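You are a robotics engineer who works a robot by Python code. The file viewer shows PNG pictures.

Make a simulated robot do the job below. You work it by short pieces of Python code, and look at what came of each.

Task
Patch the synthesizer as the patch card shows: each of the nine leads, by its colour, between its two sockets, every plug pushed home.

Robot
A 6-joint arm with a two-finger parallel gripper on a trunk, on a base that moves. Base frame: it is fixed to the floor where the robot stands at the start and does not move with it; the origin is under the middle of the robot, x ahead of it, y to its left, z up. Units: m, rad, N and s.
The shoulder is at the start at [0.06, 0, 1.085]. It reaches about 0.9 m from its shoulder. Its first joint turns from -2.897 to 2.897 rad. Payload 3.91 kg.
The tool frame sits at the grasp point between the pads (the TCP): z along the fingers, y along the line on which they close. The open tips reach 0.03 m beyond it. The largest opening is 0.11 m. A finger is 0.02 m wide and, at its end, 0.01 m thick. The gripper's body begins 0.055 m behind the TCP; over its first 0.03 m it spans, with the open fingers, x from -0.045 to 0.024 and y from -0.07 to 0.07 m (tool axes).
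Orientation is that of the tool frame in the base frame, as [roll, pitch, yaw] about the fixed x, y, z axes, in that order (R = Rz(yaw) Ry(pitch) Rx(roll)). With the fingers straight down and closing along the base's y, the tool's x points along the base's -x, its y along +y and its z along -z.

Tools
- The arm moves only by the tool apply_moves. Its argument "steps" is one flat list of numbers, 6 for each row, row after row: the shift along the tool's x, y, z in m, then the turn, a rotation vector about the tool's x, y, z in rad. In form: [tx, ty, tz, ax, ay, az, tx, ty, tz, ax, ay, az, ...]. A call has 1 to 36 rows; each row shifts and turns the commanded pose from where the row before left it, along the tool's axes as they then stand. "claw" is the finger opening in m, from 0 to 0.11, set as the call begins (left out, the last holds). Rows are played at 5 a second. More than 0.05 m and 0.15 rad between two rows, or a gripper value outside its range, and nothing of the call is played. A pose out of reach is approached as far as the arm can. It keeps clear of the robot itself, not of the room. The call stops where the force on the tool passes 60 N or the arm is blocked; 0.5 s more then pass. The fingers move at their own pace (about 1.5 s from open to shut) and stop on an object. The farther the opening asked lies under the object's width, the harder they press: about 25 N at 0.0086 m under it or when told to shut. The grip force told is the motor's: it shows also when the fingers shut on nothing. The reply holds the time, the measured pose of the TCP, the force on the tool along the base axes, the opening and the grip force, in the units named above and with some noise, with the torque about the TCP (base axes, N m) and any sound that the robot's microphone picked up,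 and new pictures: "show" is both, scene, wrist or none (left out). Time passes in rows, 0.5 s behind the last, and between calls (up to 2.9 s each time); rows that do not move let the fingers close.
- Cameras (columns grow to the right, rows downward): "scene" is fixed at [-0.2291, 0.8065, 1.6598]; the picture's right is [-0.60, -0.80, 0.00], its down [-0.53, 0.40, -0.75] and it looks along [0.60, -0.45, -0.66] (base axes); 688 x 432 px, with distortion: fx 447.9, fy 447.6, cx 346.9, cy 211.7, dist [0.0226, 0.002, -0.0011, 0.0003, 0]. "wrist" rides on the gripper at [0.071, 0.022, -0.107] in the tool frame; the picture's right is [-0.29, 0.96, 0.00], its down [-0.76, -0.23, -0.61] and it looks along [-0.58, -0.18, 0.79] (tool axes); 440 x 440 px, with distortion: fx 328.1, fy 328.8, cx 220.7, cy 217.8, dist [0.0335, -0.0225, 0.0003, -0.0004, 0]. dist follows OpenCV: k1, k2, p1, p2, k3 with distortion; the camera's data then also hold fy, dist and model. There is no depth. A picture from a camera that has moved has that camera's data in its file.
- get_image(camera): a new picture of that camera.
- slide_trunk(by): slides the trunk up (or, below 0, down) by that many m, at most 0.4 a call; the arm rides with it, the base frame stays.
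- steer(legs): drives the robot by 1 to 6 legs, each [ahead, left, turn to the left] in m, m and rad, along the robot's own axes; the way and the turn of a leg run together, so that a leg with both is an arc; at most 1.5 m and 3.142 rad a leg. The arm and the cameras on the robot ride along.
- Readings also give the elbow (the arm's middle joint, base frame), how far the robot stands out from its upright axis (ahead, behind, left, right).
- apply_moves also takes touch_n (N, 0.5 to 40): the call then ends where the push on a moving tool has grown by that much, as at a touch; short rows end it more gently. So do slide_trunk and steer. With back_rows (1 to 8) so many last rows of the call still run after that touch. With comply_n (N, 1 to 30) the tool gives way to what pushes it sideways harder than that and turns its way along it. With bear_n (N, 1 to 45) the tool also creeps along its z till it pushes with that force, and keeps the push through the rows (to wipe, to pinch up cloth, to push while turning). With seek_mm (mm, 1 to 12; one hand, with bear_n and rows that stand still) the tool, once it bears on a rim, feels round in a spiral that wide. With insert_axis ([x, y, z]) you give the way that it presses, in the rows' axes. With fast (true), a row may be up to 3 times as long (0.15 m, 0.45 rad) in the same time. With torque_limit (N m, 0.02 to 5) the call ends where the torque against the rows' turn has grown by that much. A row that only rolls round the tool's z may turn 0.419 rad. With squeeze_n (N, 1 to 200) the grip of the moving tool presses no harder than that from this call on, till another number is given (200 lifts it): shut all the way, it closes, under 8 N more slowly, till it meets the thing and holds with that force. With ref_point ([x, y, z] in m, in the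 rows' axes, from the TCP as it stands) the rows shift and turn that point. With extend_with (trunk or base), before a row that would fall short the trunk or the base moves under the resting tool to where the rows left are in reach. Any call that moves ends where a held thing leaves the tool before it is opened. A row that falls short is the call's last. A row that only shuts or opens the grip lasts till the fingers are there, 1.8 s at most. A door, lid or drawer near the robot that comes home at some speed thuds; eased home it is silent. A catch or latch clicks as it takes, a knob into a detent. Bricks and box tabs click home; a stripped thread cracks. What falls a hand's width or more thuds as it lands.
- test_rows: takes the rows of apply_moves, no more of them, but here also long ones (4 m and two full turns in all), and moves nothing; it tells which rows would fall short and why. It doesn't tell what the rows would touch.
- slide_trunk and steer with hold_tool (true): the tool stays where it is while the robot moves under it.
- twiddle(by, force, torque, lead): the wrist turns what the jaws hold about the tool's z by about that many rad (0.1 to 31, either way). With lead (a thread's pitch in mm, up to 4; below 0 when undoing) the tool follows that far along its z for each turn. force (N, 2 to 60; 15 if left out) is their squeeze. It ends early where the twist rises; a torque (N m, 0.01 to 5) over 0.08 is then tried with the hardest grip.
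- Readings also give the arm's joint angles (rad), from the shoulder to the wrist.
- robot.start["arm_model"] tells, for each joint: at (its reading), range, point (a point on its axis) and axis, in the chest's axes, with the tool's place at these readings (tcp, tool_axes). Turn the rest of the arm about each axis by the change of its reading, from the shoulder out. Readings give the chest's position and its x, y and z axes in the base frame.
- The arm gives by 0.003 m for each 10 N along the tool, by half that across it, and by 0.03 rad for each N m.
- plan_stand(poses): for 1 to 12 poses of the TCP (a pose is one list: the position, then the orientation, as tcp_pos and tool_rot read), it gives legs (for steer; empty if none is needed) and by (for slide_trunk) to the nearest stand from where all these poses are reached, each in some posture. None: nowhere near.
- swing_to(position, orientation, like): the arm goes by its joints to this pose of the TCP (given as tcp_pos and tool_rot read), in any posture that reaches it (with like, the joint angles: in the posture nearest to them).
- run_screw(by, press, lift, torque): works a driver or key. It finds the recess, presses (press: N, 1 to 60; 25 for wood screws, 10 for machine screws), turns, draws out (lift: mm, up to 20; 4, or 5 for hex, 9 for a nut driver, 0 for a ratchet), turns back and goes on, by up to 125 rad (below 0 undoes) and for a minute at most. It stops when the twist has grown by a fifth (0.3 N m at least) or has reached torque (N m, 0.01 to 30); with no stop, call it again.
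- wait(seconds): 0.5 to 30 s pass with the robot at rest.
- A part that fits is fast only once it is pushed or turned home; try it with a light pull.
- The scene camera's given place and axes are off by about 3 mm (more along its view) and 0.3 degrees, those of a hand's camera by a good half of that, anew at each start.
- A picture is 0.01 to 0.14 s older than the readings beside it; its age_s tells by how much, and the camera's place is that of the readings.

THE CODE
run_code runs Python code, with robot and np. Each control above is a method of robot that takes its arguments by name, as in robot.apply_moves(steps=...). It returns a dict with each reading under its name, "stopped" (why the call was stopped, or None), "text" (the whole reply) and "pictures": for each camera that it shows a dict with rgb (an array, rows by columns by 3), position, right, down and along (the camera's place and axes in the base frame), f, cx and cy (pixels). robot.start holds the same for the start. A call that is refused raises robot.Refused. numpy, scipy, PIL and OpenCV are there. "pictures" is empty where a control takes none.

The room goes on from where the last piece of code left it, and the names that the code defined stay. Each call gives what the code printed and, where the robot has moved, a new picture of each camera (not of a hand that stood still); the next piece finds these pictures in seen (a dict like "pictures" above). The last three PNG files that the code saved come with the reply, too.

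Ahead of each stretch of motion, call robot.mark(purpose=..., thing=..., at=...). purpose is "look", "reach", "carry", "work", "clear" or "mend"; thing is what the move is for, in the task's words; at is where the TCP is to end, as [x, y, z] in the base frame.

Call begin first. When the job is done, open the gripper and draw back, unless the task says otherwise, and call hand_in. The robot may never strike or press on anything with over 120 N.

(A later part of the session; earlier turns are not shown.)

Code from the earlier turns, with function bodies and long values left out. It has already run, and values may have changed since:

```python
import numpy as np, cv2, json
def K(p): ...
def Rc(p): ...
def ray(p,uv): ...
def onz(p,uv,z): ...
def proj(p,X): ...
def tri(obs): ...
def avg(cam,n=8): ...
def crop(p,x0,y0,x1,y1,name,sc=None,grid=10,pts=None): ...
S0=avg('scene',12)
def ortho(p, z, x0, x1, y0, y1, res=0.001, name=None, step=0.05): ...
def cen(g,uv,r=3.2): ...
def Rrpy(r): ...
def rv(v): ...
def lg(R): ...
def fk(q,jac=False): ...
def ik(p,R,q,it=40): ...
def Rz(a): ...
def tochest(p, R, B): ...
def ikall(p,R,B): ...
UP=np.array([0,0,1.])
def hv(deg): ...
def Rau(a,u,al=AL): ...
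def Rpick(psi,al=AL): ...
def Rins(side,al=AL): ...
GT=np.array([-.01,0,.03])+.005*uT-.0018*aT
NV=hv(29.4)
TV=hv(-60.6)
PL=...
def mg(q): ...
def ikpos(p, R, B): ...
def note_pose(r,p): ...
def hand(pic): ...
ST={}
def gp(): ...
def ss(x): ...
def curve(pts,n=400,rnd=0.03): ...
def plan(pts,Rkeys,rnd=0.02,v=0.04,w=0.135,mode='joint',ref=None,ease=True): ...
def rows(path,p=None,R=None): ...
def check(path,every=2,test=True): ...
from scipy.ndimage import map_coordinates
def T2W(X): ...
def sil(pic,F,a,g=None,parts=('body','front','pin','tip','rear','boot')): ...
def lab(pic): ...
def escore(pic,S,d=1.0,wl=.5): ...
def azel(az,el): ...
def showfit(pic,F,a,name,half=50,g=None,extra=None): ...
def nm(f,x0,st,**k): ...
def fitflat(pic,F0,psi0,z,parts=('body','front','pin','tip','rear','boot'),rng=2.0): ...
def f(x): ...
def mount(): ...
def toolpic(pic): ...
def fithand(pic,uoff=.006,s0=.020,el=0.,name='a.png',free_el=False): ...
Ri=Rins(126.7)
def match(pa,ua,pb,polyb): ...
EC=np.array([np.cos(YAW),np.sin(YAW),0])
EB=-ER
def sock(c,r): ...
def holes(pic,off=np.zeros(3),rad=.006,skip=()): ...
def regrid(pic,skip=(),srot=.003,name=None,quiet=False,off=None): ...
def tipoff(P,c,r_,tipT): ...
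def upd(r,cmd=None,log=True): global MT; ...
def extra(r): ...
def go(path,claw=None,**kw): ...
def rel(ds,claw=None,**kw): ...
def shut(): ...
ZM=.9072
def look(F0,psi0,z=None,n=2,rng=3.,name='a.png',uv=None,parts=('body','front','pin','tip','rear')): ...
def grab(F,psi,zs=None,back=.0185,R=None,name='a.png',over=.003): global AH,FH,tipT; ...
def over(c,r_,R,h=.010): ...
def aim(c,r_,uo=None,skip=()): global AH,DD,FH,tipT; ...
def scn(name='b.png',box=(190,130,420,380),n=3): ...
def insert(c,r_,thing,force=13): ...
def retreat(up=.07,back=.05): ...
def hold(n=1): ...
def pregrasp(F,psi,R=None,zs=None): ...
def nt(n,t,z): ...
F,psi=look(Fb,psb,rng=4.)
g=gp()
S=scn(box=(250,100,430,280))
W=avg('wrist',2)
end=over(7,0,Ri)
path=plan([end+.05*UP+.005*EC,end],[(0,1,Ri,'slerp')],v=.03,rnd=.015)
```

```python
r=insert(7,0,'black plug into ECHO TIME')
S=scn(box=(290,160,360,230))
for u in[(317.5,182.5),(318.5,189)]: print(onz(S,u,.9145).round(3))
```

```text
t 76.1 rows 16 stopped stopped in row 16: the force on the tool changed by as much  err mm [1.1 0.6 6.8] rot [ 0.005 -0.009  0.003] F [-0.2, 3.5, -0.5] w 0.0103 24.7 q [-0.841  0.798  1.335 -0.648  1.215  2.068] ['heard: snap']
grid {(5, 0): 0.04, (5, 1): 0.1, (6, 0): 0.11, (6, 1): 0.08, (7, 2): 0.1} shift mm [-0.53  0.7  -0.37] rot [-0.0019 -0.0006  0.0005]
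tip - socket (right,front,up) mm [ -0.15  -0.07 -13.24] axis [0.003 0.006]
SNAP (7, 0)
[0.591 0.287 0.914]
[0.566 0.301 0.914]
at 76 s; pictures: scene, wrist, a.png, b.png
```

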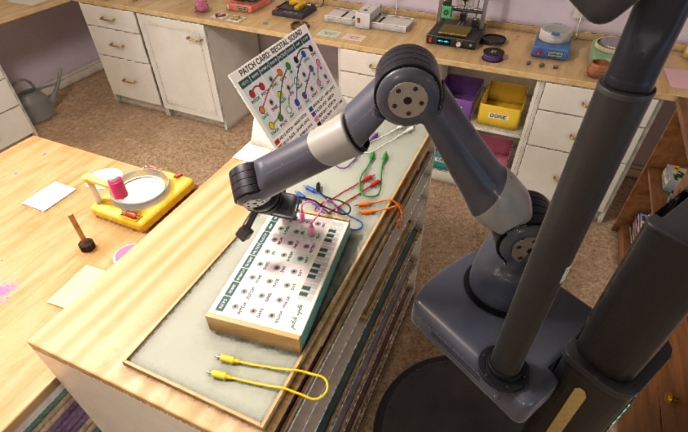

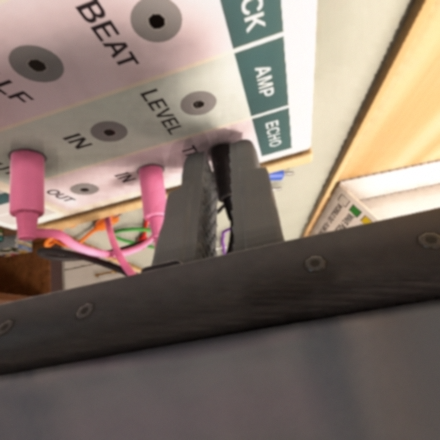

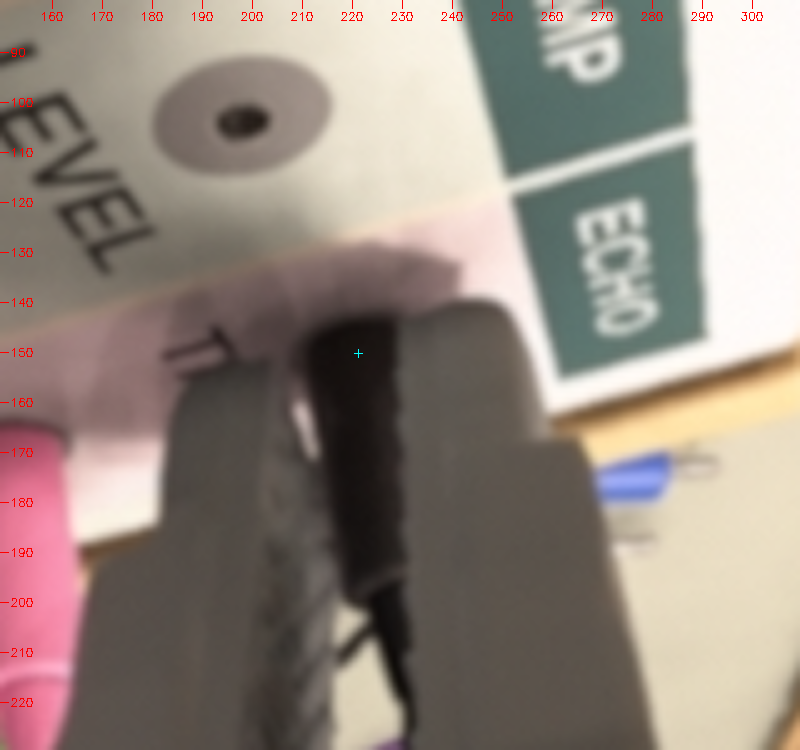

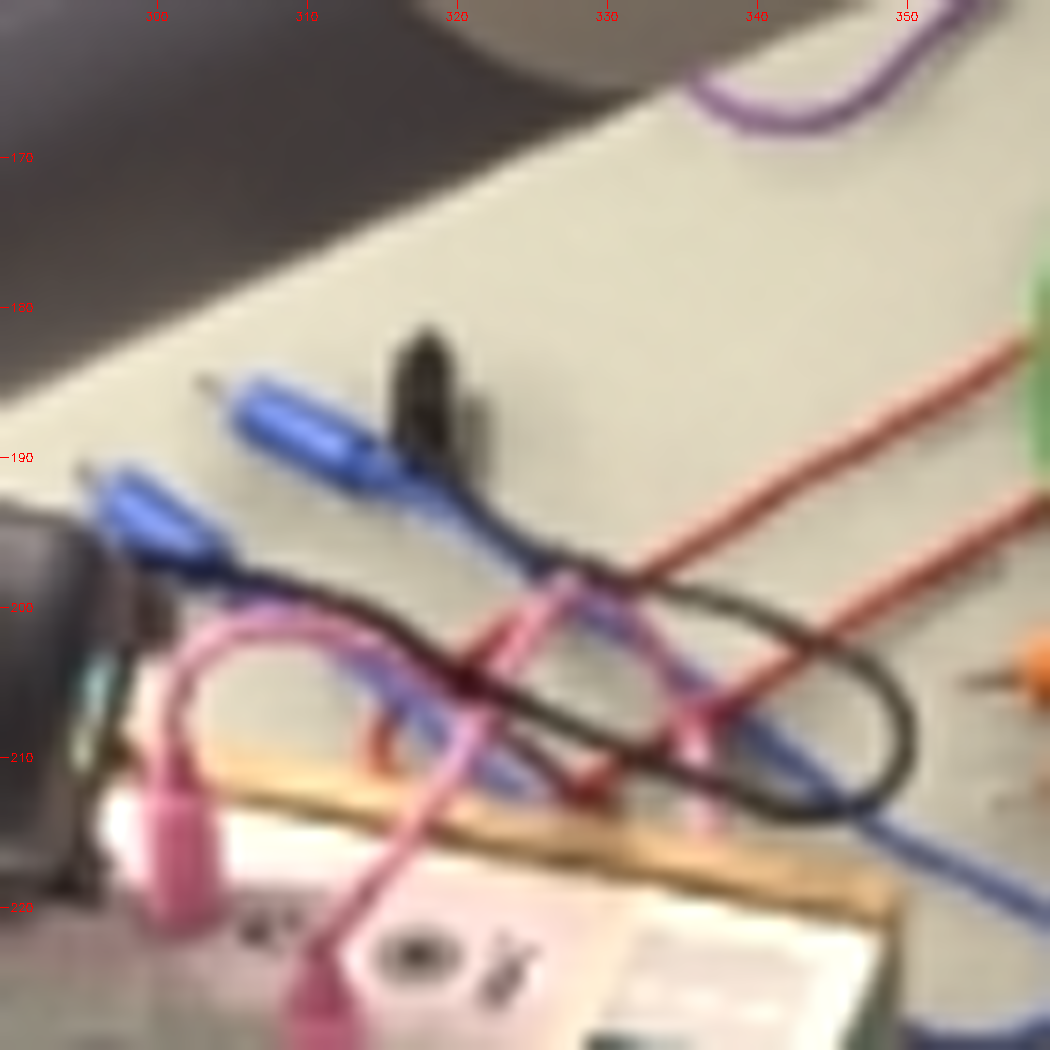

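```python
Fb=np.array([.591,.287,.912]);psb=-30
pre,R=pregrasp(Fb,psb);pre=pre+.012*UP
path=hold()+plan(retreat(up=.08)+[[.53,.37,1.09],pre+.07*UP,pre],[(1.5,4.1,R)],rnd=.02)
check(path,every=3)
robot.mark(purpose='reach',thing='black lead, second plug',at=list(pre-R@GT))
r=go(path,claw=.021)
F,psi=look(Fb,psb,rng=5.)
scn(box=(250,100,430,280));
```

```text
0 [0.485 0.444 0.971] pin [ 0.  0. -1.] [-0.84  0.8   1.33 -0.64  1.22  2.06] [0.958, 1.019, 1.007, 1.058]
3 [0.47  0.464 1.055] pin [-0.01 -0.02 -1.  ] [-0.89  0.69  1.23 -0.61  1.41  1.92] [1.041, 1.101, 1.089, 1.139]
6 [0.474 0.457 1.087] pin [-0.09 -0.22 -0.97] [-0.9   0.64  1.25 -0.68  1.44  1.53] [1.067, 1.114, 1.105, 1.154]
9 [0.488 0.436 1.091] pin [-0.11 -0.44 -0.89] [-0.88  0.6   1.33 -0.76  1.38  1.16] [1.068, 1.103, 1.104, 1.146]
12 [0.503 0.413 1.091] pin [-0.05 -0.65 -0.76] [-0.84  0.57  1.4  -0.84  1.31  0.79] [1.066, 1.092, 1.108, 1.141]
15 [0.516 0.391 1.09 ] pin [ 0.06 -0.81 -0.59] [-0.8   0.55  1.46 -0.92  1.24  0.42] [1.067, 1.088, 1.123, 1.143]
18 [0.529 0.371 1.084] pin [ 0.22 -0.89 -0.4 ] [-0.75  0.53  1.52 -0.99  1.17  0.06] [1.062, 1.075, 1.135, 1.13]
21 [0.539 0.354 1.071] pin [ 0.41 -0.88 -0.23] [-0.71  0.53  1.58 -1.07  1.08 -0.28] [1.051, 1.057, 1.14, 1.107]
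24 [0.548 0.336 1.052] pin [ 0.61 -0.79 -0.09] [-0.66  0.55  1.64 -1.16  0.99 -0.6 ] [1.036, 1.042, 1.142, 1.086]
27 [0.559 0.315 1.028] pin [ 0.78 -0.62 -0.01] [-0.61  0.58  1.69 -1.28  0.9  -0.9 ] [1.019, 1.032, 1.136, 1.069]
30 [0.566 0.301 0.958] pin [ 0.87 -0.5   0.  ] [-0.56  0.73  1.73 -1.48  0.82 -0.87] [0.953, 0.973, 1.075, 1.006]
31 [0.566 0.301 0.944] pin [ 0.87 -0.5   0.  ] [-0.56  0.76  1.73 -1.52  0.81 -0.82] [0.939, 0.959, 1.061, 0.992]
every row is in reach
t 83.2 rows 32 stopped  err mm [-0.5  1.   0.2] rot [0.    0.001 0.   ] F [-0.5, 0.2, 0.2] w 0.0215 0.0 q [-0.567  0.763  1.73  -1.506  0.813 -0.827] []
plug [0.5911 0.285  0.9122] -36.6 score 2.78 shift [ 0.5 -0.4 -0. ]
at 83 s; pictures: scene, wrist, a.png, b.png
```

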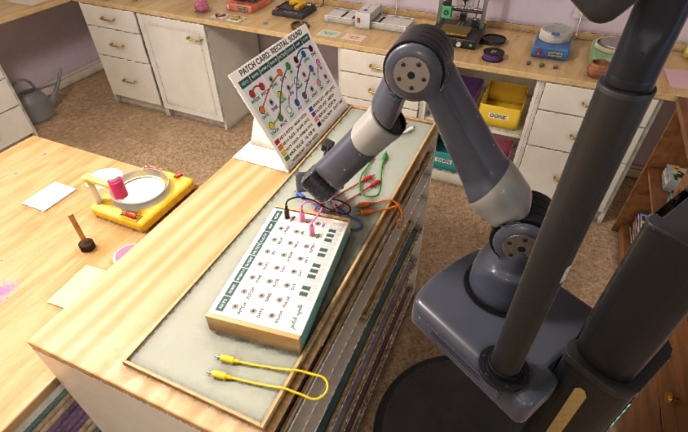

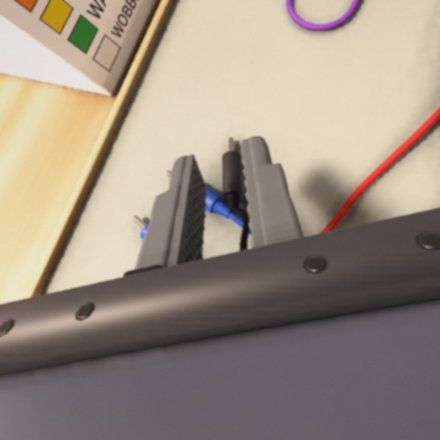

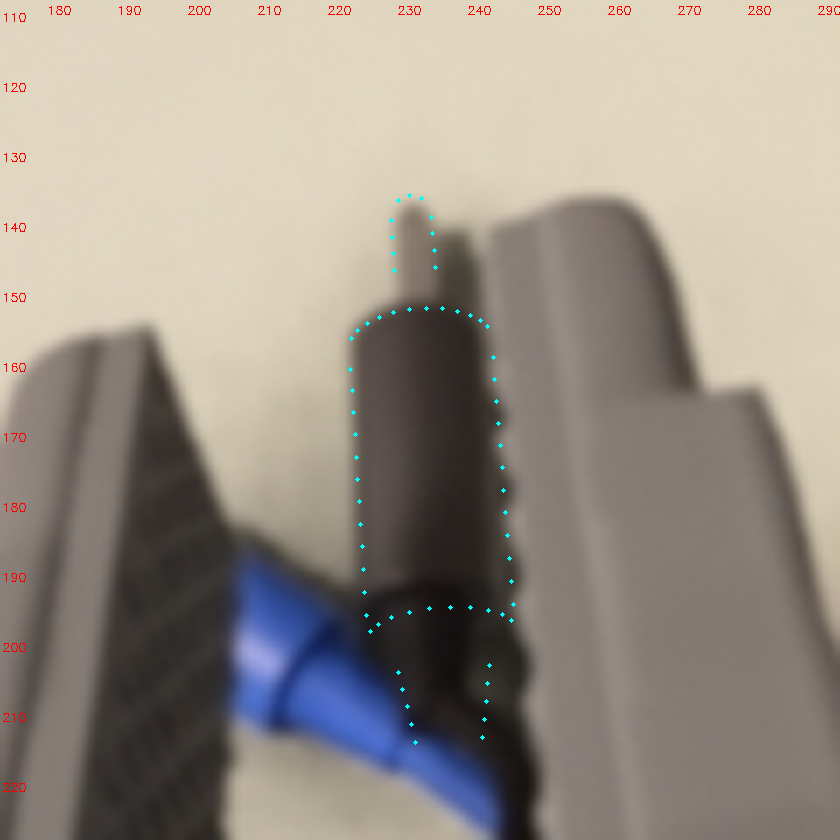

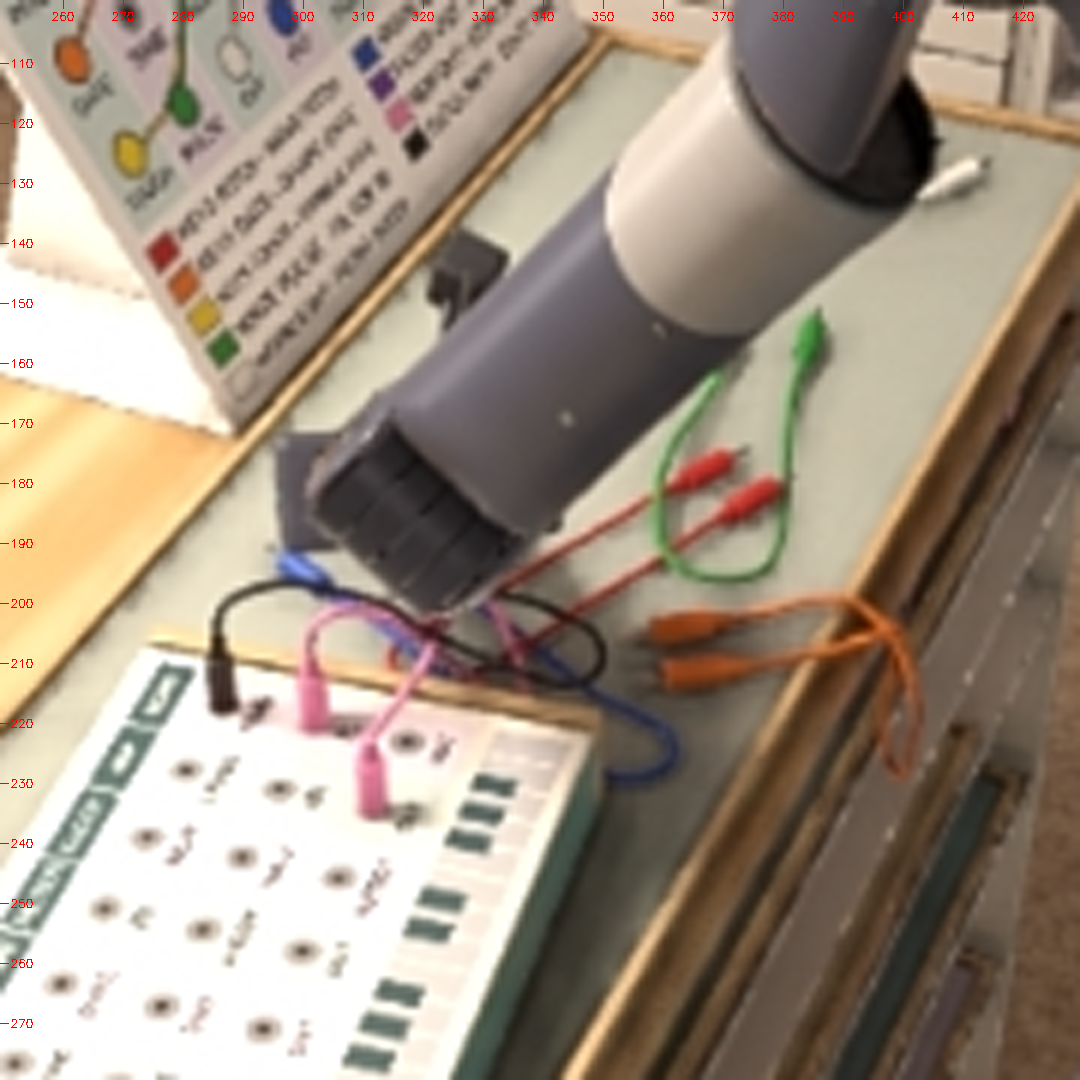

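```python
W=ST['W'];W2_=avg('wrist',8);q=dict(W2_);q.pop('lab',None);q['rgb']=(255*(np.clip(W2_['rgb']/140.,0,1))**.6).astype(np.uint8)
Fw=F-(ST['p']-hand(W)[0])*[1,1,0]
showfit(q,Fw,hv(psi),'a.png',half=50)
a=hv(psi);b=np.cross(UP,a)
for u in[(213.5,207),(229,214.5),(168,174)]:
    X=onz(W,u,.9125);print(X.round(4),'along,left',np.round([(X-Fw)@a,(X-Fw)@b],4))
```

```text
[0.5746 0.3129 0.9125] along,left [-0.0299  0.0125]
[0.5648 0.3092 0.9125] along,left [-0.0356  0.0038]
[0.6111 0.32   0.9125] along,left [-0.0049  0.0401]
at 83 s; pictures: a.png
```

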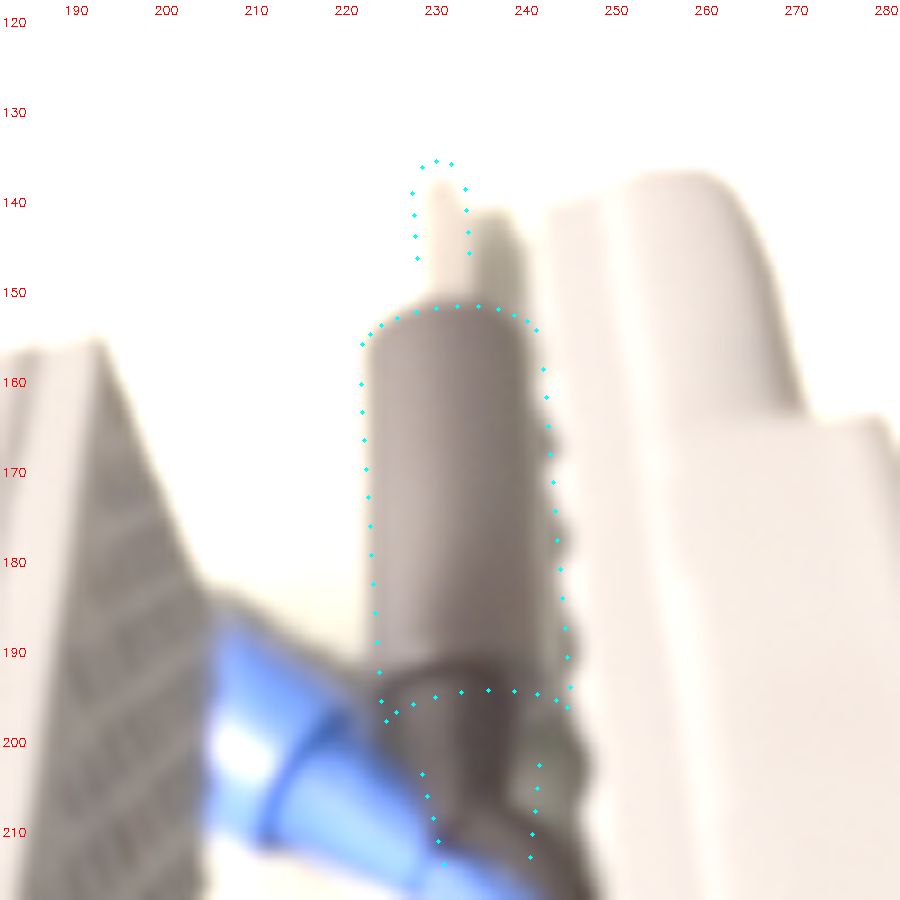

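```python
R=Rpick(psi);G=F-.006*hv(psi)-.001*np.cross(UP,hv(psi));G[2]=ZM+.0078
path=plan([G+.012*UP,G],[(0,1,R,'slerp')],v=.01,rnd=.003)
r=go(path,claw=.02)
Wa=avg('wrist',2);crop(Wa,160,100,300,250,'a.png',sc=6)
```

```text
t 84.6 rows 6 stopped  err mm [-1.9 -0.3  0.3] rot [-0.002  0.005 -0.001] F [-0.6, 0.5, 0.0] w 0.0204 0.2 q [-0.536  0.873  1.628 -1.449  0.864 -0.819] []
at 85 s; pictures: scene, wrist, a.png
```

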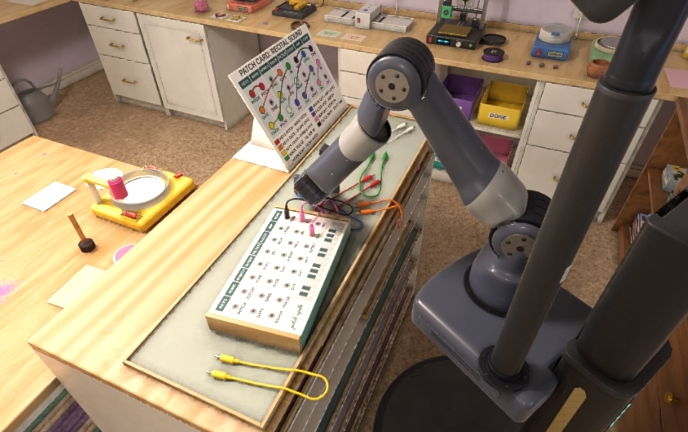

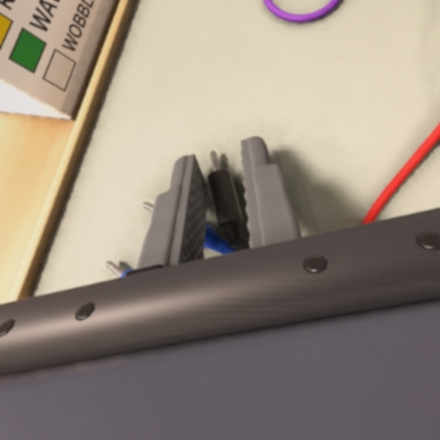

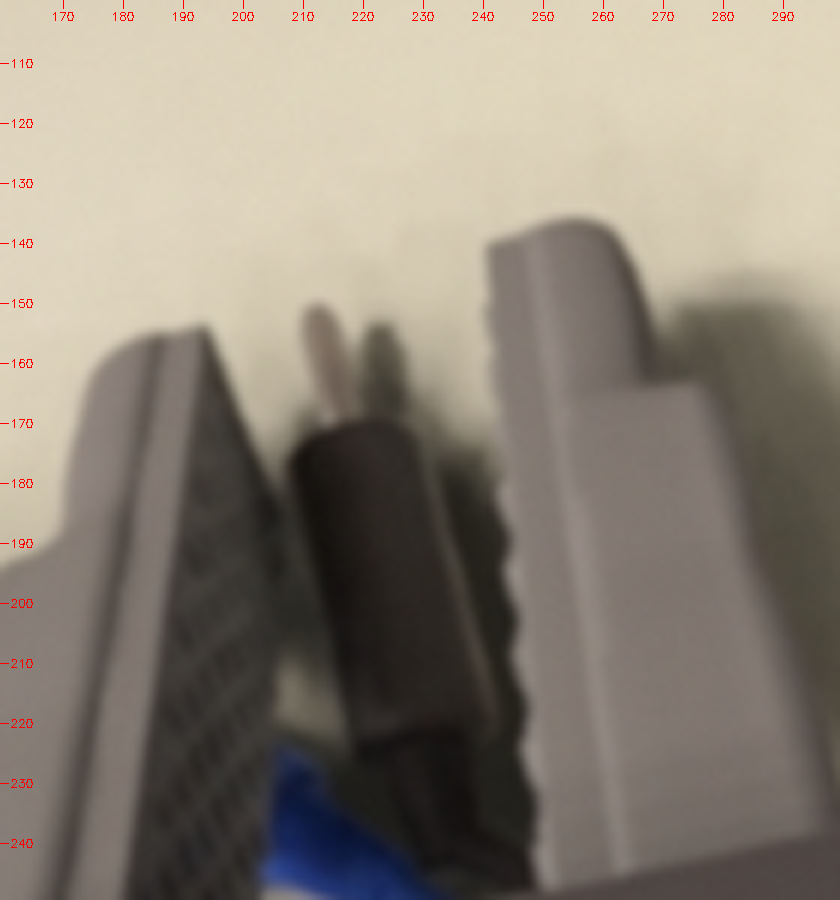

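```python
shut()
dv=.042*hv(-48)
robot.mark(purpose='carry',thing='black lead, second plug: slide it clear of the blue plug',at=[float(x) for x in ST['p']+dv])
rel([dv*.2+.002*UP,dv*.3,dv*.3,dv*.2-.002*UP])
robot.mark(purpose='reach',thing='black lead, second plug',at=[float(x) for x in ST['p']-.012*hv(psi)])
rel([np.zeros(3),-.006*hv(psi)+.002*UP,-.005*hv(psi)+.001*UP],claw=.021)
F,psi=look(F+dv,psi,rng=4.)
```

```text
t 85.4 rows 1 stopped  err mm [-1.2  0.   0.4] rot [-0.003  0.005 -0.001] F [-0.8, 0.4, -0.6] w 0.0105 24.9 q [-0.536  0.871  1.627 -1.445  0.866 -0.82 ] []
t 86.6 rows 4 stopped  err mm [-2.2 -1.4  0.6] rot [-0.003  0.005 -0.003] F [-0.9, -0.7, 1.4] w 0.0105 25.0 q [-0.442  0.887  1.592 -1.497  0.812 -0.855] []
t 87.8 rows 3 stopped  err mm [-0.3 -0.7 -0.1] rot [ 0.004 -0.002 -0.001] F [-0.2, 0.1, 0.6] w 0.0206 0.0 q [-0.464  0.873  1.613 -1.491  0.822 -0.836] []
plug [0.6147 0.248  0.9122] -42.6 score 2.24 shift [0.3 0.4 0. ]
at 88 s; pictures: scene, wrist, a.png
```

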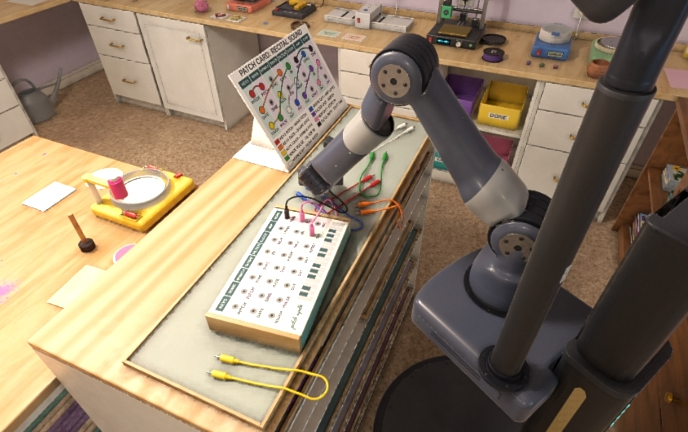

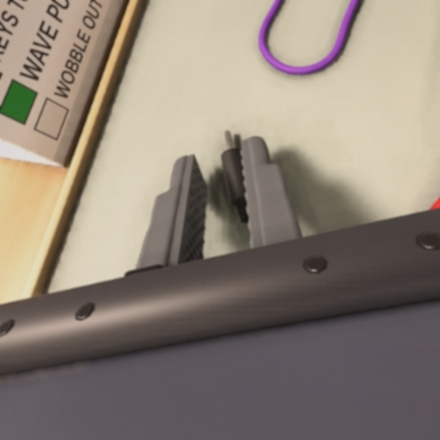

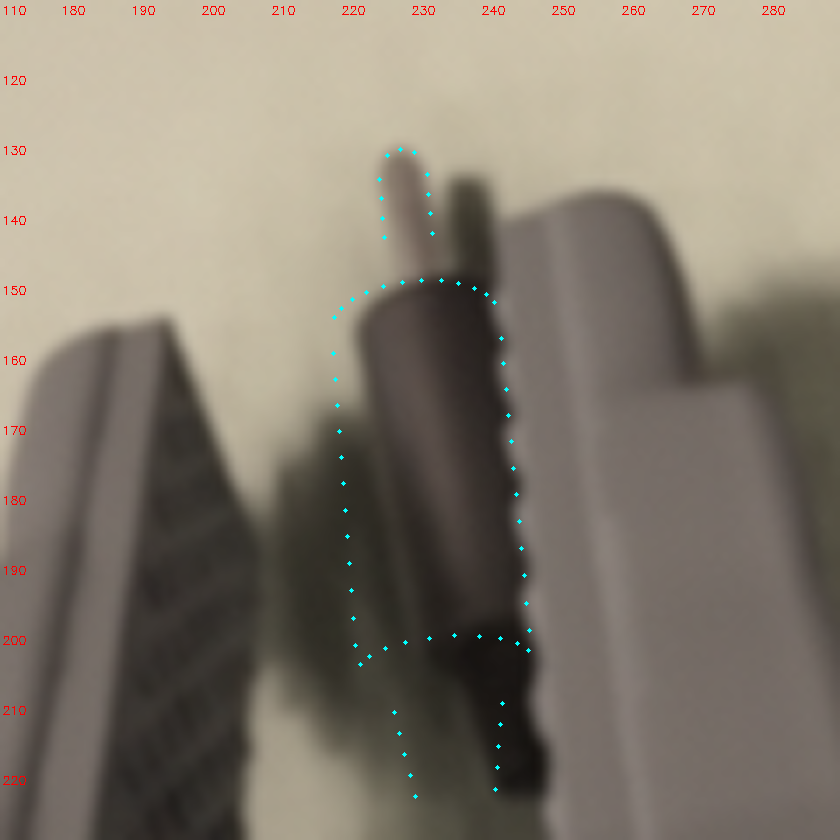

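```python
def fmask(w):
    f=(w*1e3-11.1)/14.9;L=lambda a,b:np.array(a)+(np.array(b)-np.array(a))*f
    m=np.zeros((440,440),np.uint8)
    Rr=[L((230.5,142.5),(246.3,138.3)),L((249,138),(265,133)),L((258,165),(276,161)),L((268,166),(287,161)),L((284,242),(310,236)),L((234,252),(258,246))]
    Lf=[L((203.5,151),(188.5,155)),L((217,185),(202,188)),L((215.5,257),(196,260)),L((152,268),(130,272)),L((168,192),(150,198)),L((181,186),(163,192)),L((186,156),(170,161))]
    for P in(Rr,Lf,[(0,303),(440,208),(440,440),(0,440)]): cv2.fillPoly(m,[np.round(np.array(P)*8).astype(np.int32)],1,shift=3)
    d=cv2.distanceTransform(1-m,cv2.DIST_L2,3);return np.clip((d-1.2)/1.5,0,1).astype(np.float32)
def escore(pic,S,d=1.0,wl=.6):
    A=proj(pic,S[:,0]);Bq=proj(pic,S[:,1]);n=Bq-A;n/=np.linalg.norm(n,axis=1)[:,None]+1e-9
    L=lab(pic);f=lambda U:np.array([map_coordinates(L[...,c],[U[:,1],U[:,0]],order=1,mode='nearest') for c in range(3)]).T
    D=(f(A+d*n)-f(A-d*n))*[wl,1,1];v=np.sqrt(np.linalg.norm(D,axis=1)+.5)
    if 'vis' in pic:
        w=map_coordinates(pic['vis'],[A[:,1],A[:,0]],order=1,mode='nearest');return ((v*w).sum()+6*1.5)/(w.sum()+6)
    return v.mean()
def look(F0,psi0,z=None,n=2,rng=3.,name='a.png',uv=None,parts=('body','front','pin','tip','rear')):
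    z=ZM+.005 if z is None else z
    W=avg('wrist',n);W['vis']=fmask(ST['r']['width']);ST['W']=W
    if uv is not None: F0=onz(W,uv,z)
    F,psi,sc=fitflat(W,F0,psi0,z,parts=parts,rng=rng);showfit(W,F,hv(psi),name,half=60)
    sh=(ST['p']-hand(W)[0])*[1,1,0];print('plug',F.round(4),round(psi,1),'score',round(sc,2),'shift',(sh*1e3).round(1))
    return F+sh,psi
F,psi=look(None,-35,uv=(231.5,155),rng=2.,n=4)
```

```text
plug [0.6136 0.2467 0.9122] -34.5 score 2.5 shift [0.3 0.4 0. ]
at 88 s; pictures: a.png
```

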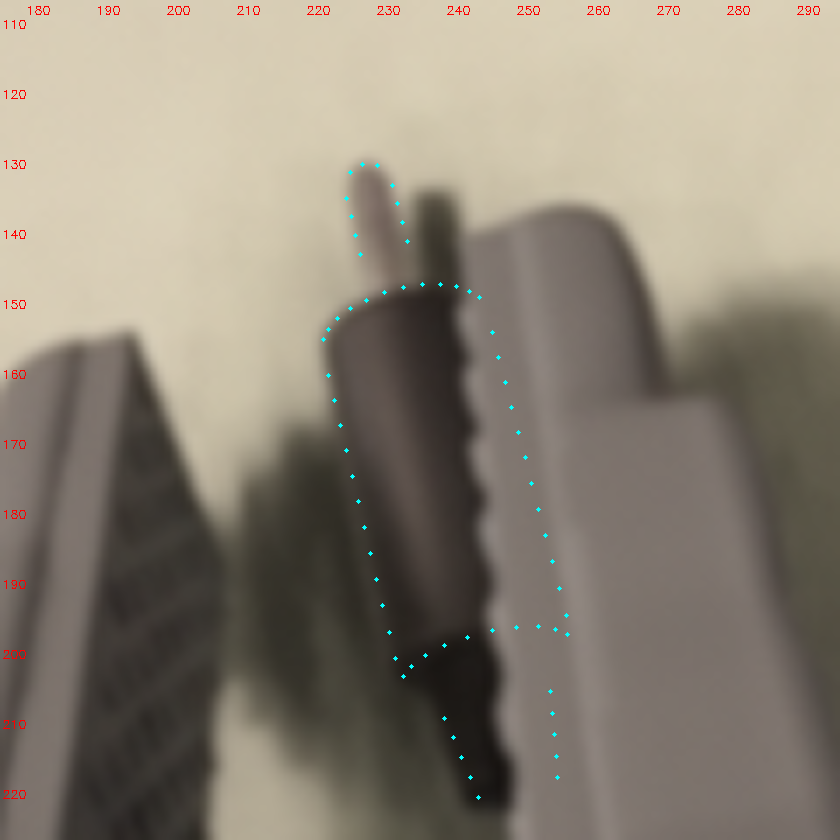

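```python
grab(F,psi,name='c.png')
end=over(5,0,Ri);g=gp();print('g',g.round(3))
path=plan([g+.05*UP,sock(7,0)+.10*EC+.10*EB+.09*UP,sock(7,0)+.14*EB+.10*UP,sock(5,0)+.13*EB+.08*UP,end+.03*UP+.01*EB,end],[(.6,4.3,Ri)],rnd=.02)
check(path,every=4)
```

```text
t 89.9 rows 8 stopped stopped in row 7: the force on the tool changed by as much a err mm [0.9 0.3 5.2] rot [-0.001  0.003 -0.002] F [-0.2, 0.2, -0.6] w 0.0206 0.1 q [-0.454  0.867  1.653 -1.559  0.792 -0.794] []
grip z 0.9132
t 90.7 rows 1 stopped  err mm [0.3 0.1 0.8] rot [-0.003  0.003 -0.003] F [0.2, -0.1, -0.3] w 0.0107 24.7 q [-0.454  0.867  1.651 -1.557  0.794 -0.798] []
in hand: s,y,yaw [15.95  1.37 -0.38] score 3.05 tip px [216.8 127.4]
g [0.599 0.258 0.913]
0 [0.6   0.258 0.933] pin [ 0.82 -0.57 -0.  ] [-0.46  0.82  1.66 -1.52  0.8  -0.85] [0.928, 0.948, 1.05, 0.981]
4 [0.608 0.308 0.987] pin [ 0.62 -0.78 -0.02] [-0.56  0.78  1.53 -1.31  0.94 -0.58] [0.973, 0.977, 1.081, 1.016]
8 [0.616 0.361 1.012] pin [ 0.37 -0.92 -0.16] [-0.65  0.82  1.35 -1.17  1.09 -0.2 ] [0.991, 0.99, 1.075, 1.036]
12 [0.623 0.408 1.034] pin [ 0.14 -0.91 -0.4 ] [-0.71  0.88  1.14 -1.05  1.23  0.19] [1.011, 1.018, 1.07, 1.071]
16 [0.618 0.456 1.045] pin [-0.02 -0.75 -0.66] [-0.77  0.95  0.94 -0.93  1.37  0.6 ] [1.02, 1.035, 1.056, 1.083]
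20 [0.603 0.51  1.05 ] pin [-0.09 -0.49 -0.87] [-0.83  1.05  0.7  -0.81  1.53  1.02] [1.026, 1.054, 1.053, 1.095]
24 [0.565 0.562 1.04 ] pin [-0.06 -0.18 -0.98] [-0.9   1.13  0.52 -0.68  1.65  1.51] [1.022, 1.071, 1.058, 1.108]
28 [0.471 0.529 1.025] pin [ 0. -0. -1.] [-0.96  0.87  1.02 -0.58  1.49  2.01] [1.012, 1.074, 1.062, 1.112]
30 [0.44  0.506 0.994] pin [ 0. -0. -1.] [-0.98  0.82  1.22 -0.58  1.37  2.11] [0.981, 1.042, 1.03, 1.081]
every row is in reach
at 91 s; pictures: scene, wrist, c.png
```

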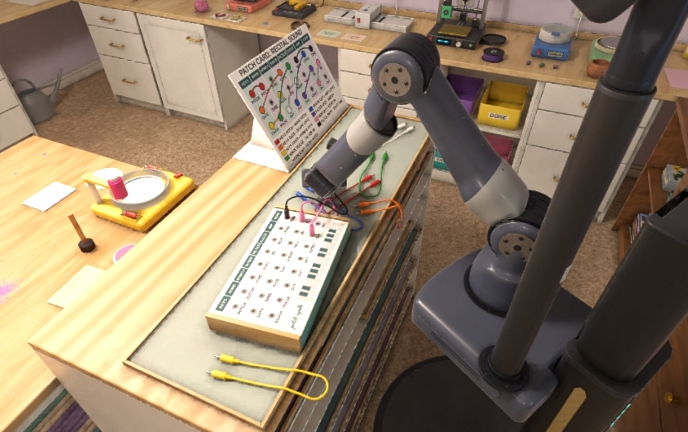

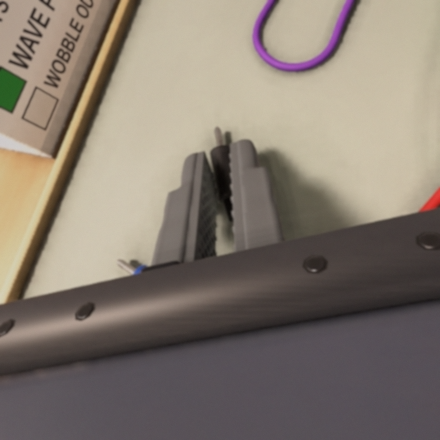

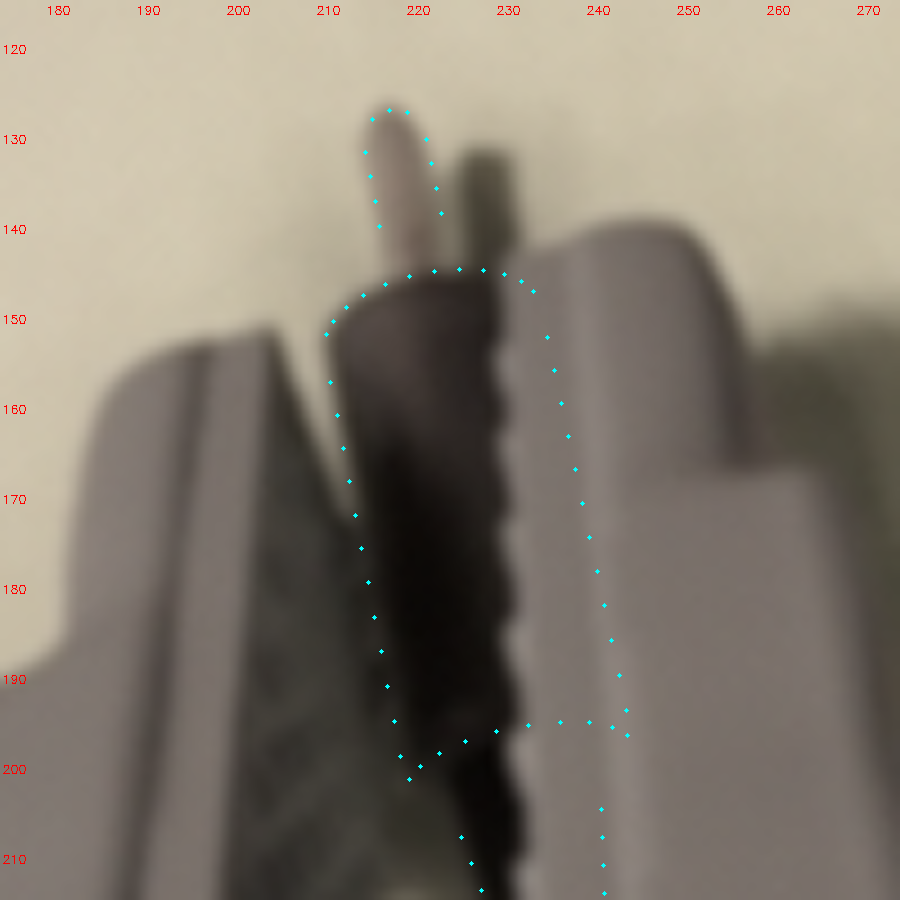

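```python
path=plan([g+.08*UP,sock(7,0)+.10*EC+.10*EB+.115*UP,sock(7,0)+.135*EB+.11*UP,sock(5,0)+.125*EB+.08*UP,end+.03*UP+.01*EB,end],[(.7,4.3,Ri)],rnd=.02)
robot.mark(purpose='carry',thing='black lead, second plug',at=list(end-Ri@GT))
r=go(path)
aim(5,0);scn(box=(200,130,400,330));
```

```text
t 97.5 rows 31 stopped  err mm [-0.6 -2.9 -2.8] rot [-0.001  0.002  0.   ] F [-0.1, 0.0, 0.3] w 0.0107 25.2 q [-0.977  0.812  1.236 -0.586  1.361  2.108] []
grid {(4, 0): 0.14, (4, 1): 0.08, (4, 2): 0.1, (5, 0): 0.14, (5, 1): 0.25, (5, 2): 0.15, (6, 1): 0.02, (7, 2): 0.15} shift mm [-0.04  0.32  0.34] rot [-0.0013 -0.0009 -0.0003]
in hand: s,y,yaw [15.65  1.38 -1.32] score 3.8 tip px [216.1 128.2]
tip - socket (right,front,up) mm [1.83 2.8  7.58] axis [0.002 0.026]
at 97 s; pictures: scene, wrist, a.png, b.png
```

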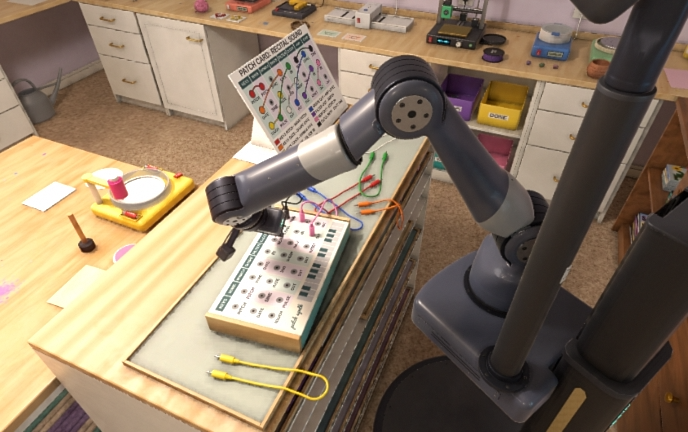

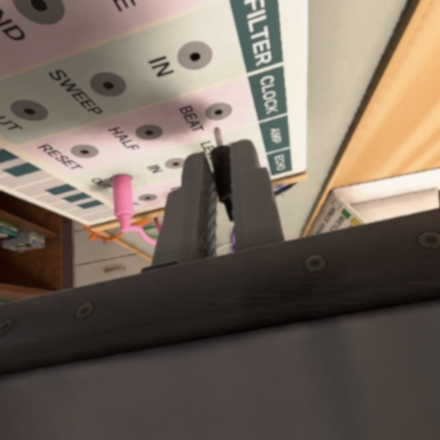

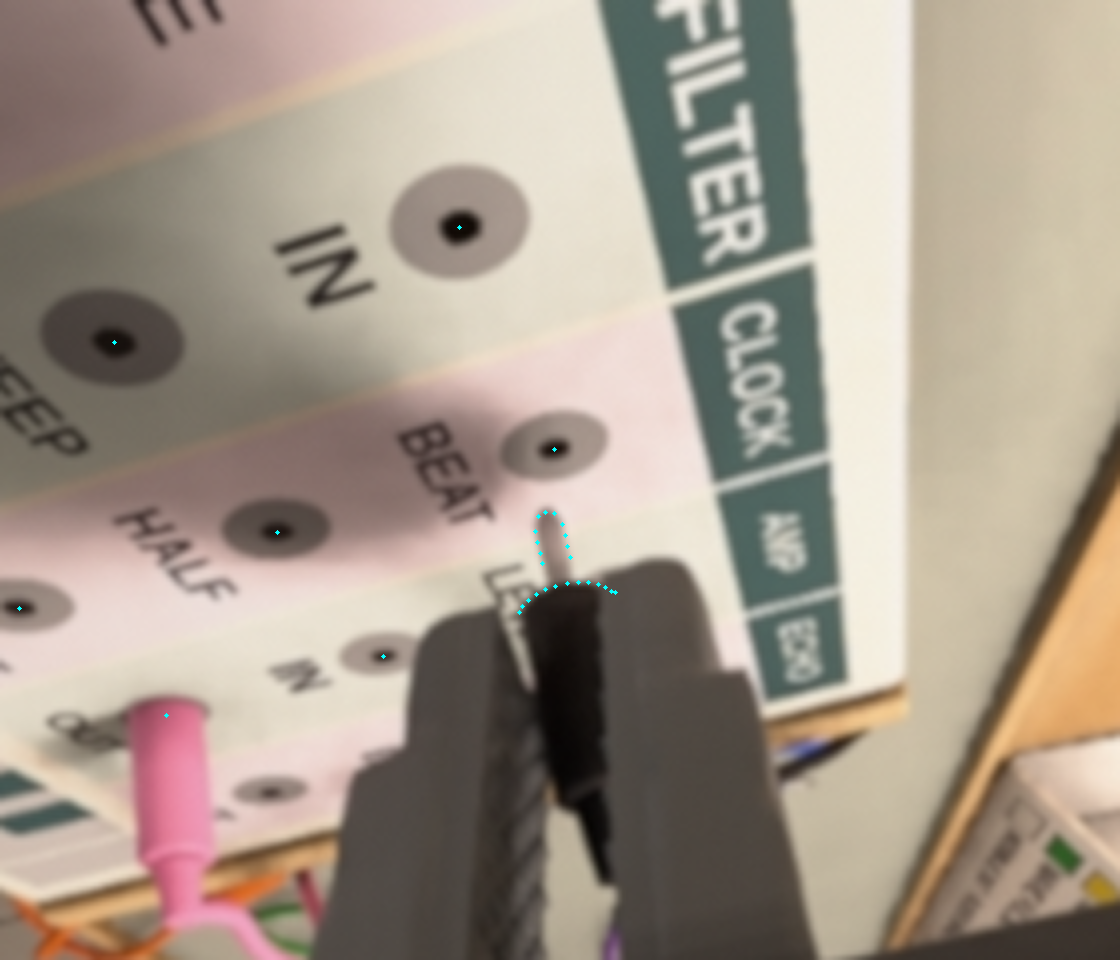

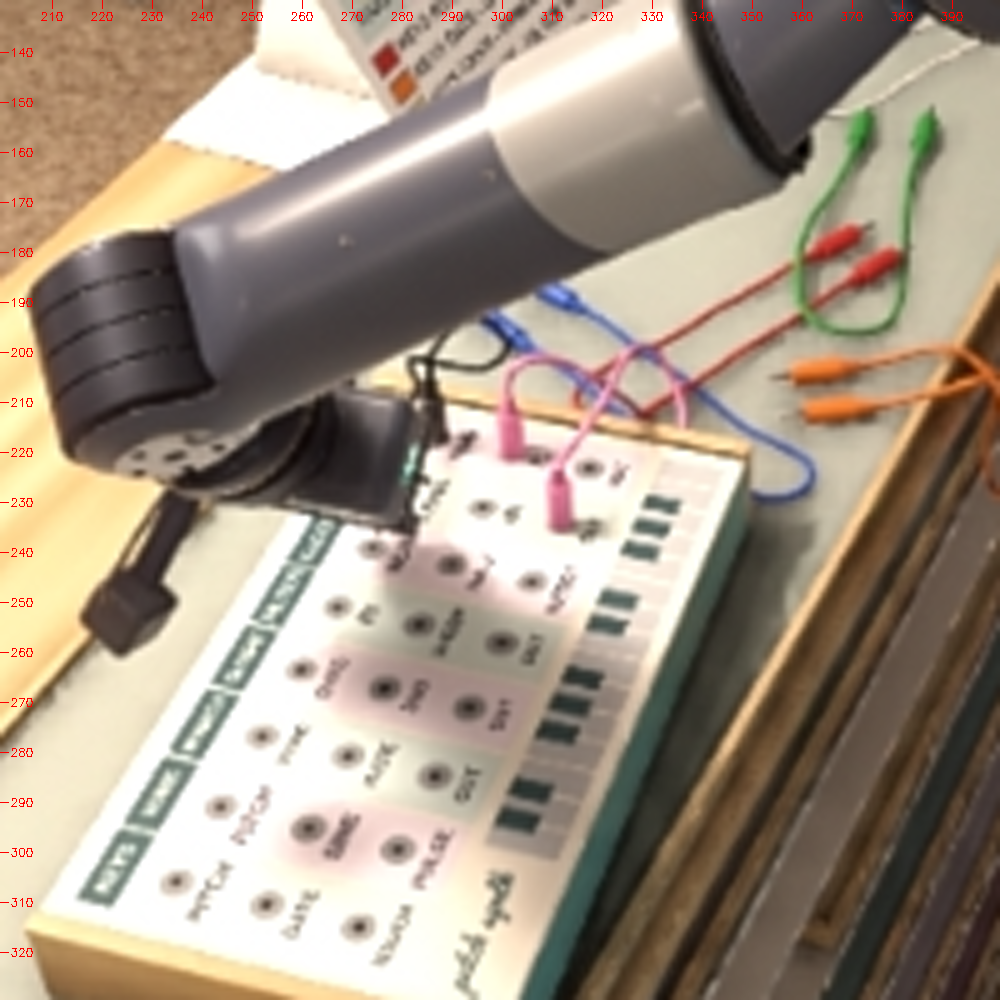

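```python
r=insert(5,0,'black plug into CLOCK BEAT')
```

```text
t 100.8 rows 15 stopped  err mm [-1.4 -1.8  4.9] rot [-0.011 -0.008 -0.002] F [-1.4, -4.5, 9.3] w 0.0107 25.3 q [-0.986  0.859  1.227 -0.599  1.34   2.142] ['heard: snap']
grid {(3, 0): 0.09, (3, 1): 0.09, (4, 0): 0.18, (4, 1): 0.05, (4, 2): 0.04, (5, 1): 0.13, (5, 2): 0.05} shift mm [0.59 1.19 0.18] rot [-0.0006 -0.0002 -0.0005]
tip - socket (right,front,up) mm [ -0.66  -0.15 -13.12] axis [0.015 0.025]
SNAP (5, 0)
at 101 s; pictures: scene, wrist, a.png
```

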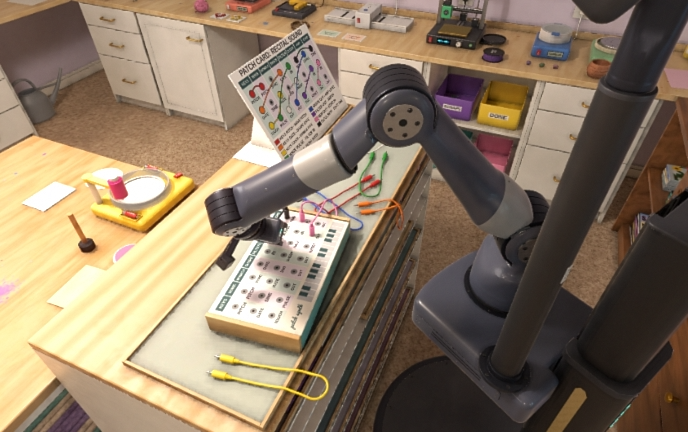

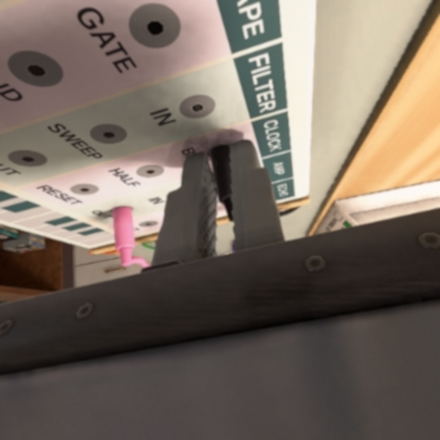

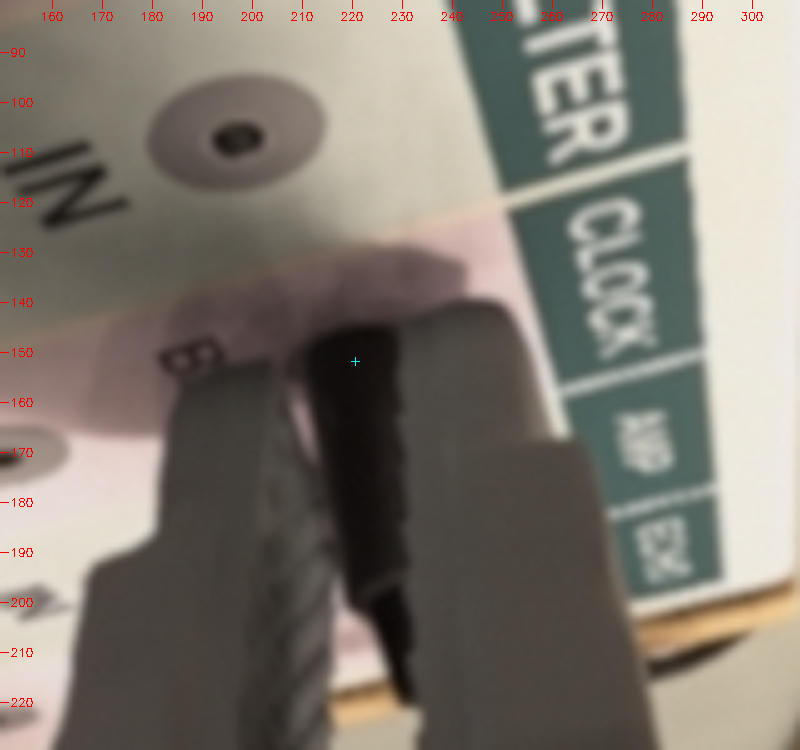

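```python
def release(unload=0.):
    """first row: take the push off while the fingers open"""
    p=ST['p']+unload*UP;return [(p.copy(),ST['R'].copy())]
def scplug(S,uf,ur,z=.9135):
    A=onz(S,uf,z);Bb=onz(S,ur,z);d=A-Bb;psi=np.degrees(np.arctan2(d[1],d[0]));F=(A+Bb)/2+.013*hv(psi)+[.003,-.003,0];print('scene plug',F.round(3),round(psi),round(np.linalg.norm(d),3));return F,psi
Fp,psp=scplug(S0,*PL['purple1'])
ST['p']=ST['p']-.35*np.array([-1.4,-1.8,4.9])*1e-3
pre,R=pregrasp(Fp,psp)
rl=release(.004);p_=ST['p'].copy();ST['p']=rl[0][0]
path=rl+plan(retreat(up=.085)+[[.56,.34,1.11],pre-.06*R[:,2]+.05*UP,pre],[(1.5,4.2,R)],rnd=.02);ST['p']=p_
check(path,every=4)
robot.mark(purpose='reach',thing='purple lead, first plug',at=list(pre-R@GT))
r=go(path,claw=.023)
F,psi=look(Fp,psp,rng=5.)
scn(box=(240,130,400,290));
```

```text
scene plug [0.723 0.001 0.914] -68 0.026
0 [0.441 0.508 0.97 ] pin [ 0. -0. -1.] [-0.98  0.86  1.22 -0.59  1.34  2.13] [0.957, 1.018, 1.006, 1.056]
4 [0.429 0.523 1.09 ] pin [-0.05 -0.07 -1.  ] [-1.02  0.73  1.06 -0.58  1.6   1.86] [1.075, 1.131, 1.12, 1.17]
8 [0.49  0.438 1.103] pin [-0.18 -0.33 -0.93] [-0.85  0.65  1.18 -0.67  1.51  1.28] [1.081, 1.123, 1.123, 1.167]
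12 [0.543 0.364 1.108] pin [-0.23 -0.61 -0.76] [-0.69  0.63  1.22 -0.75  1.44  0.69] [1.085, 1.115, 1.136, 1.168]
16 [0.583 0.294 1.094] pin [-0.17 -0.84 -0.52] [-0.54  0.65  1.25 -0.84  1.35  0.14] [1.073, 1.096, 1.146, 1.154]
20 [0.619 0.222 1.069] pin [-0.01 -0.96 -0.26] [-0.4   0.72  1.25 -0.93  1.26 -0.38] [1.049, 1.06, 1.144, 1.112]
24 [0.659 0.143 1.041] pin [ 0.2  -0.98 -0.07] [-0.25  0.83  1.18 -1.02  1.18 -0.91] [1.028, 1.04, 1.142, 1.082]
28 [0.702 0.052 0.978] pin [ 0.37 -0.93  0.  ] [-0.09  1.02  1.05 -1.11  1.07 -1.29] [0.973, 0.993, 1.095, 1.026]
30 [0.712 0.028 0.932] pin [ 0.37 -0.93  0.  ] [-0.04  1.12  1.01 -1.15  1.01 -1.25] [0.927, 0.947, 1.049, 0.98]
every row is in reach
t 107.9 rows 31 stopped  err mm [-3.2  0.  -0.9] rot [0.006 0.001 0.001] F [0.1, -0.9, -0.2] w 0.0227 0.0 q [-0.042  1.105  1.03  -1.152  1.    -1.237] []
plug [0.7174 0.0075 0.9122] -66.8 score 3.45 shift [ 2.5 -0.4  0. ]
at 108 s; pictures: scene, wrist, a.png, b.png
```

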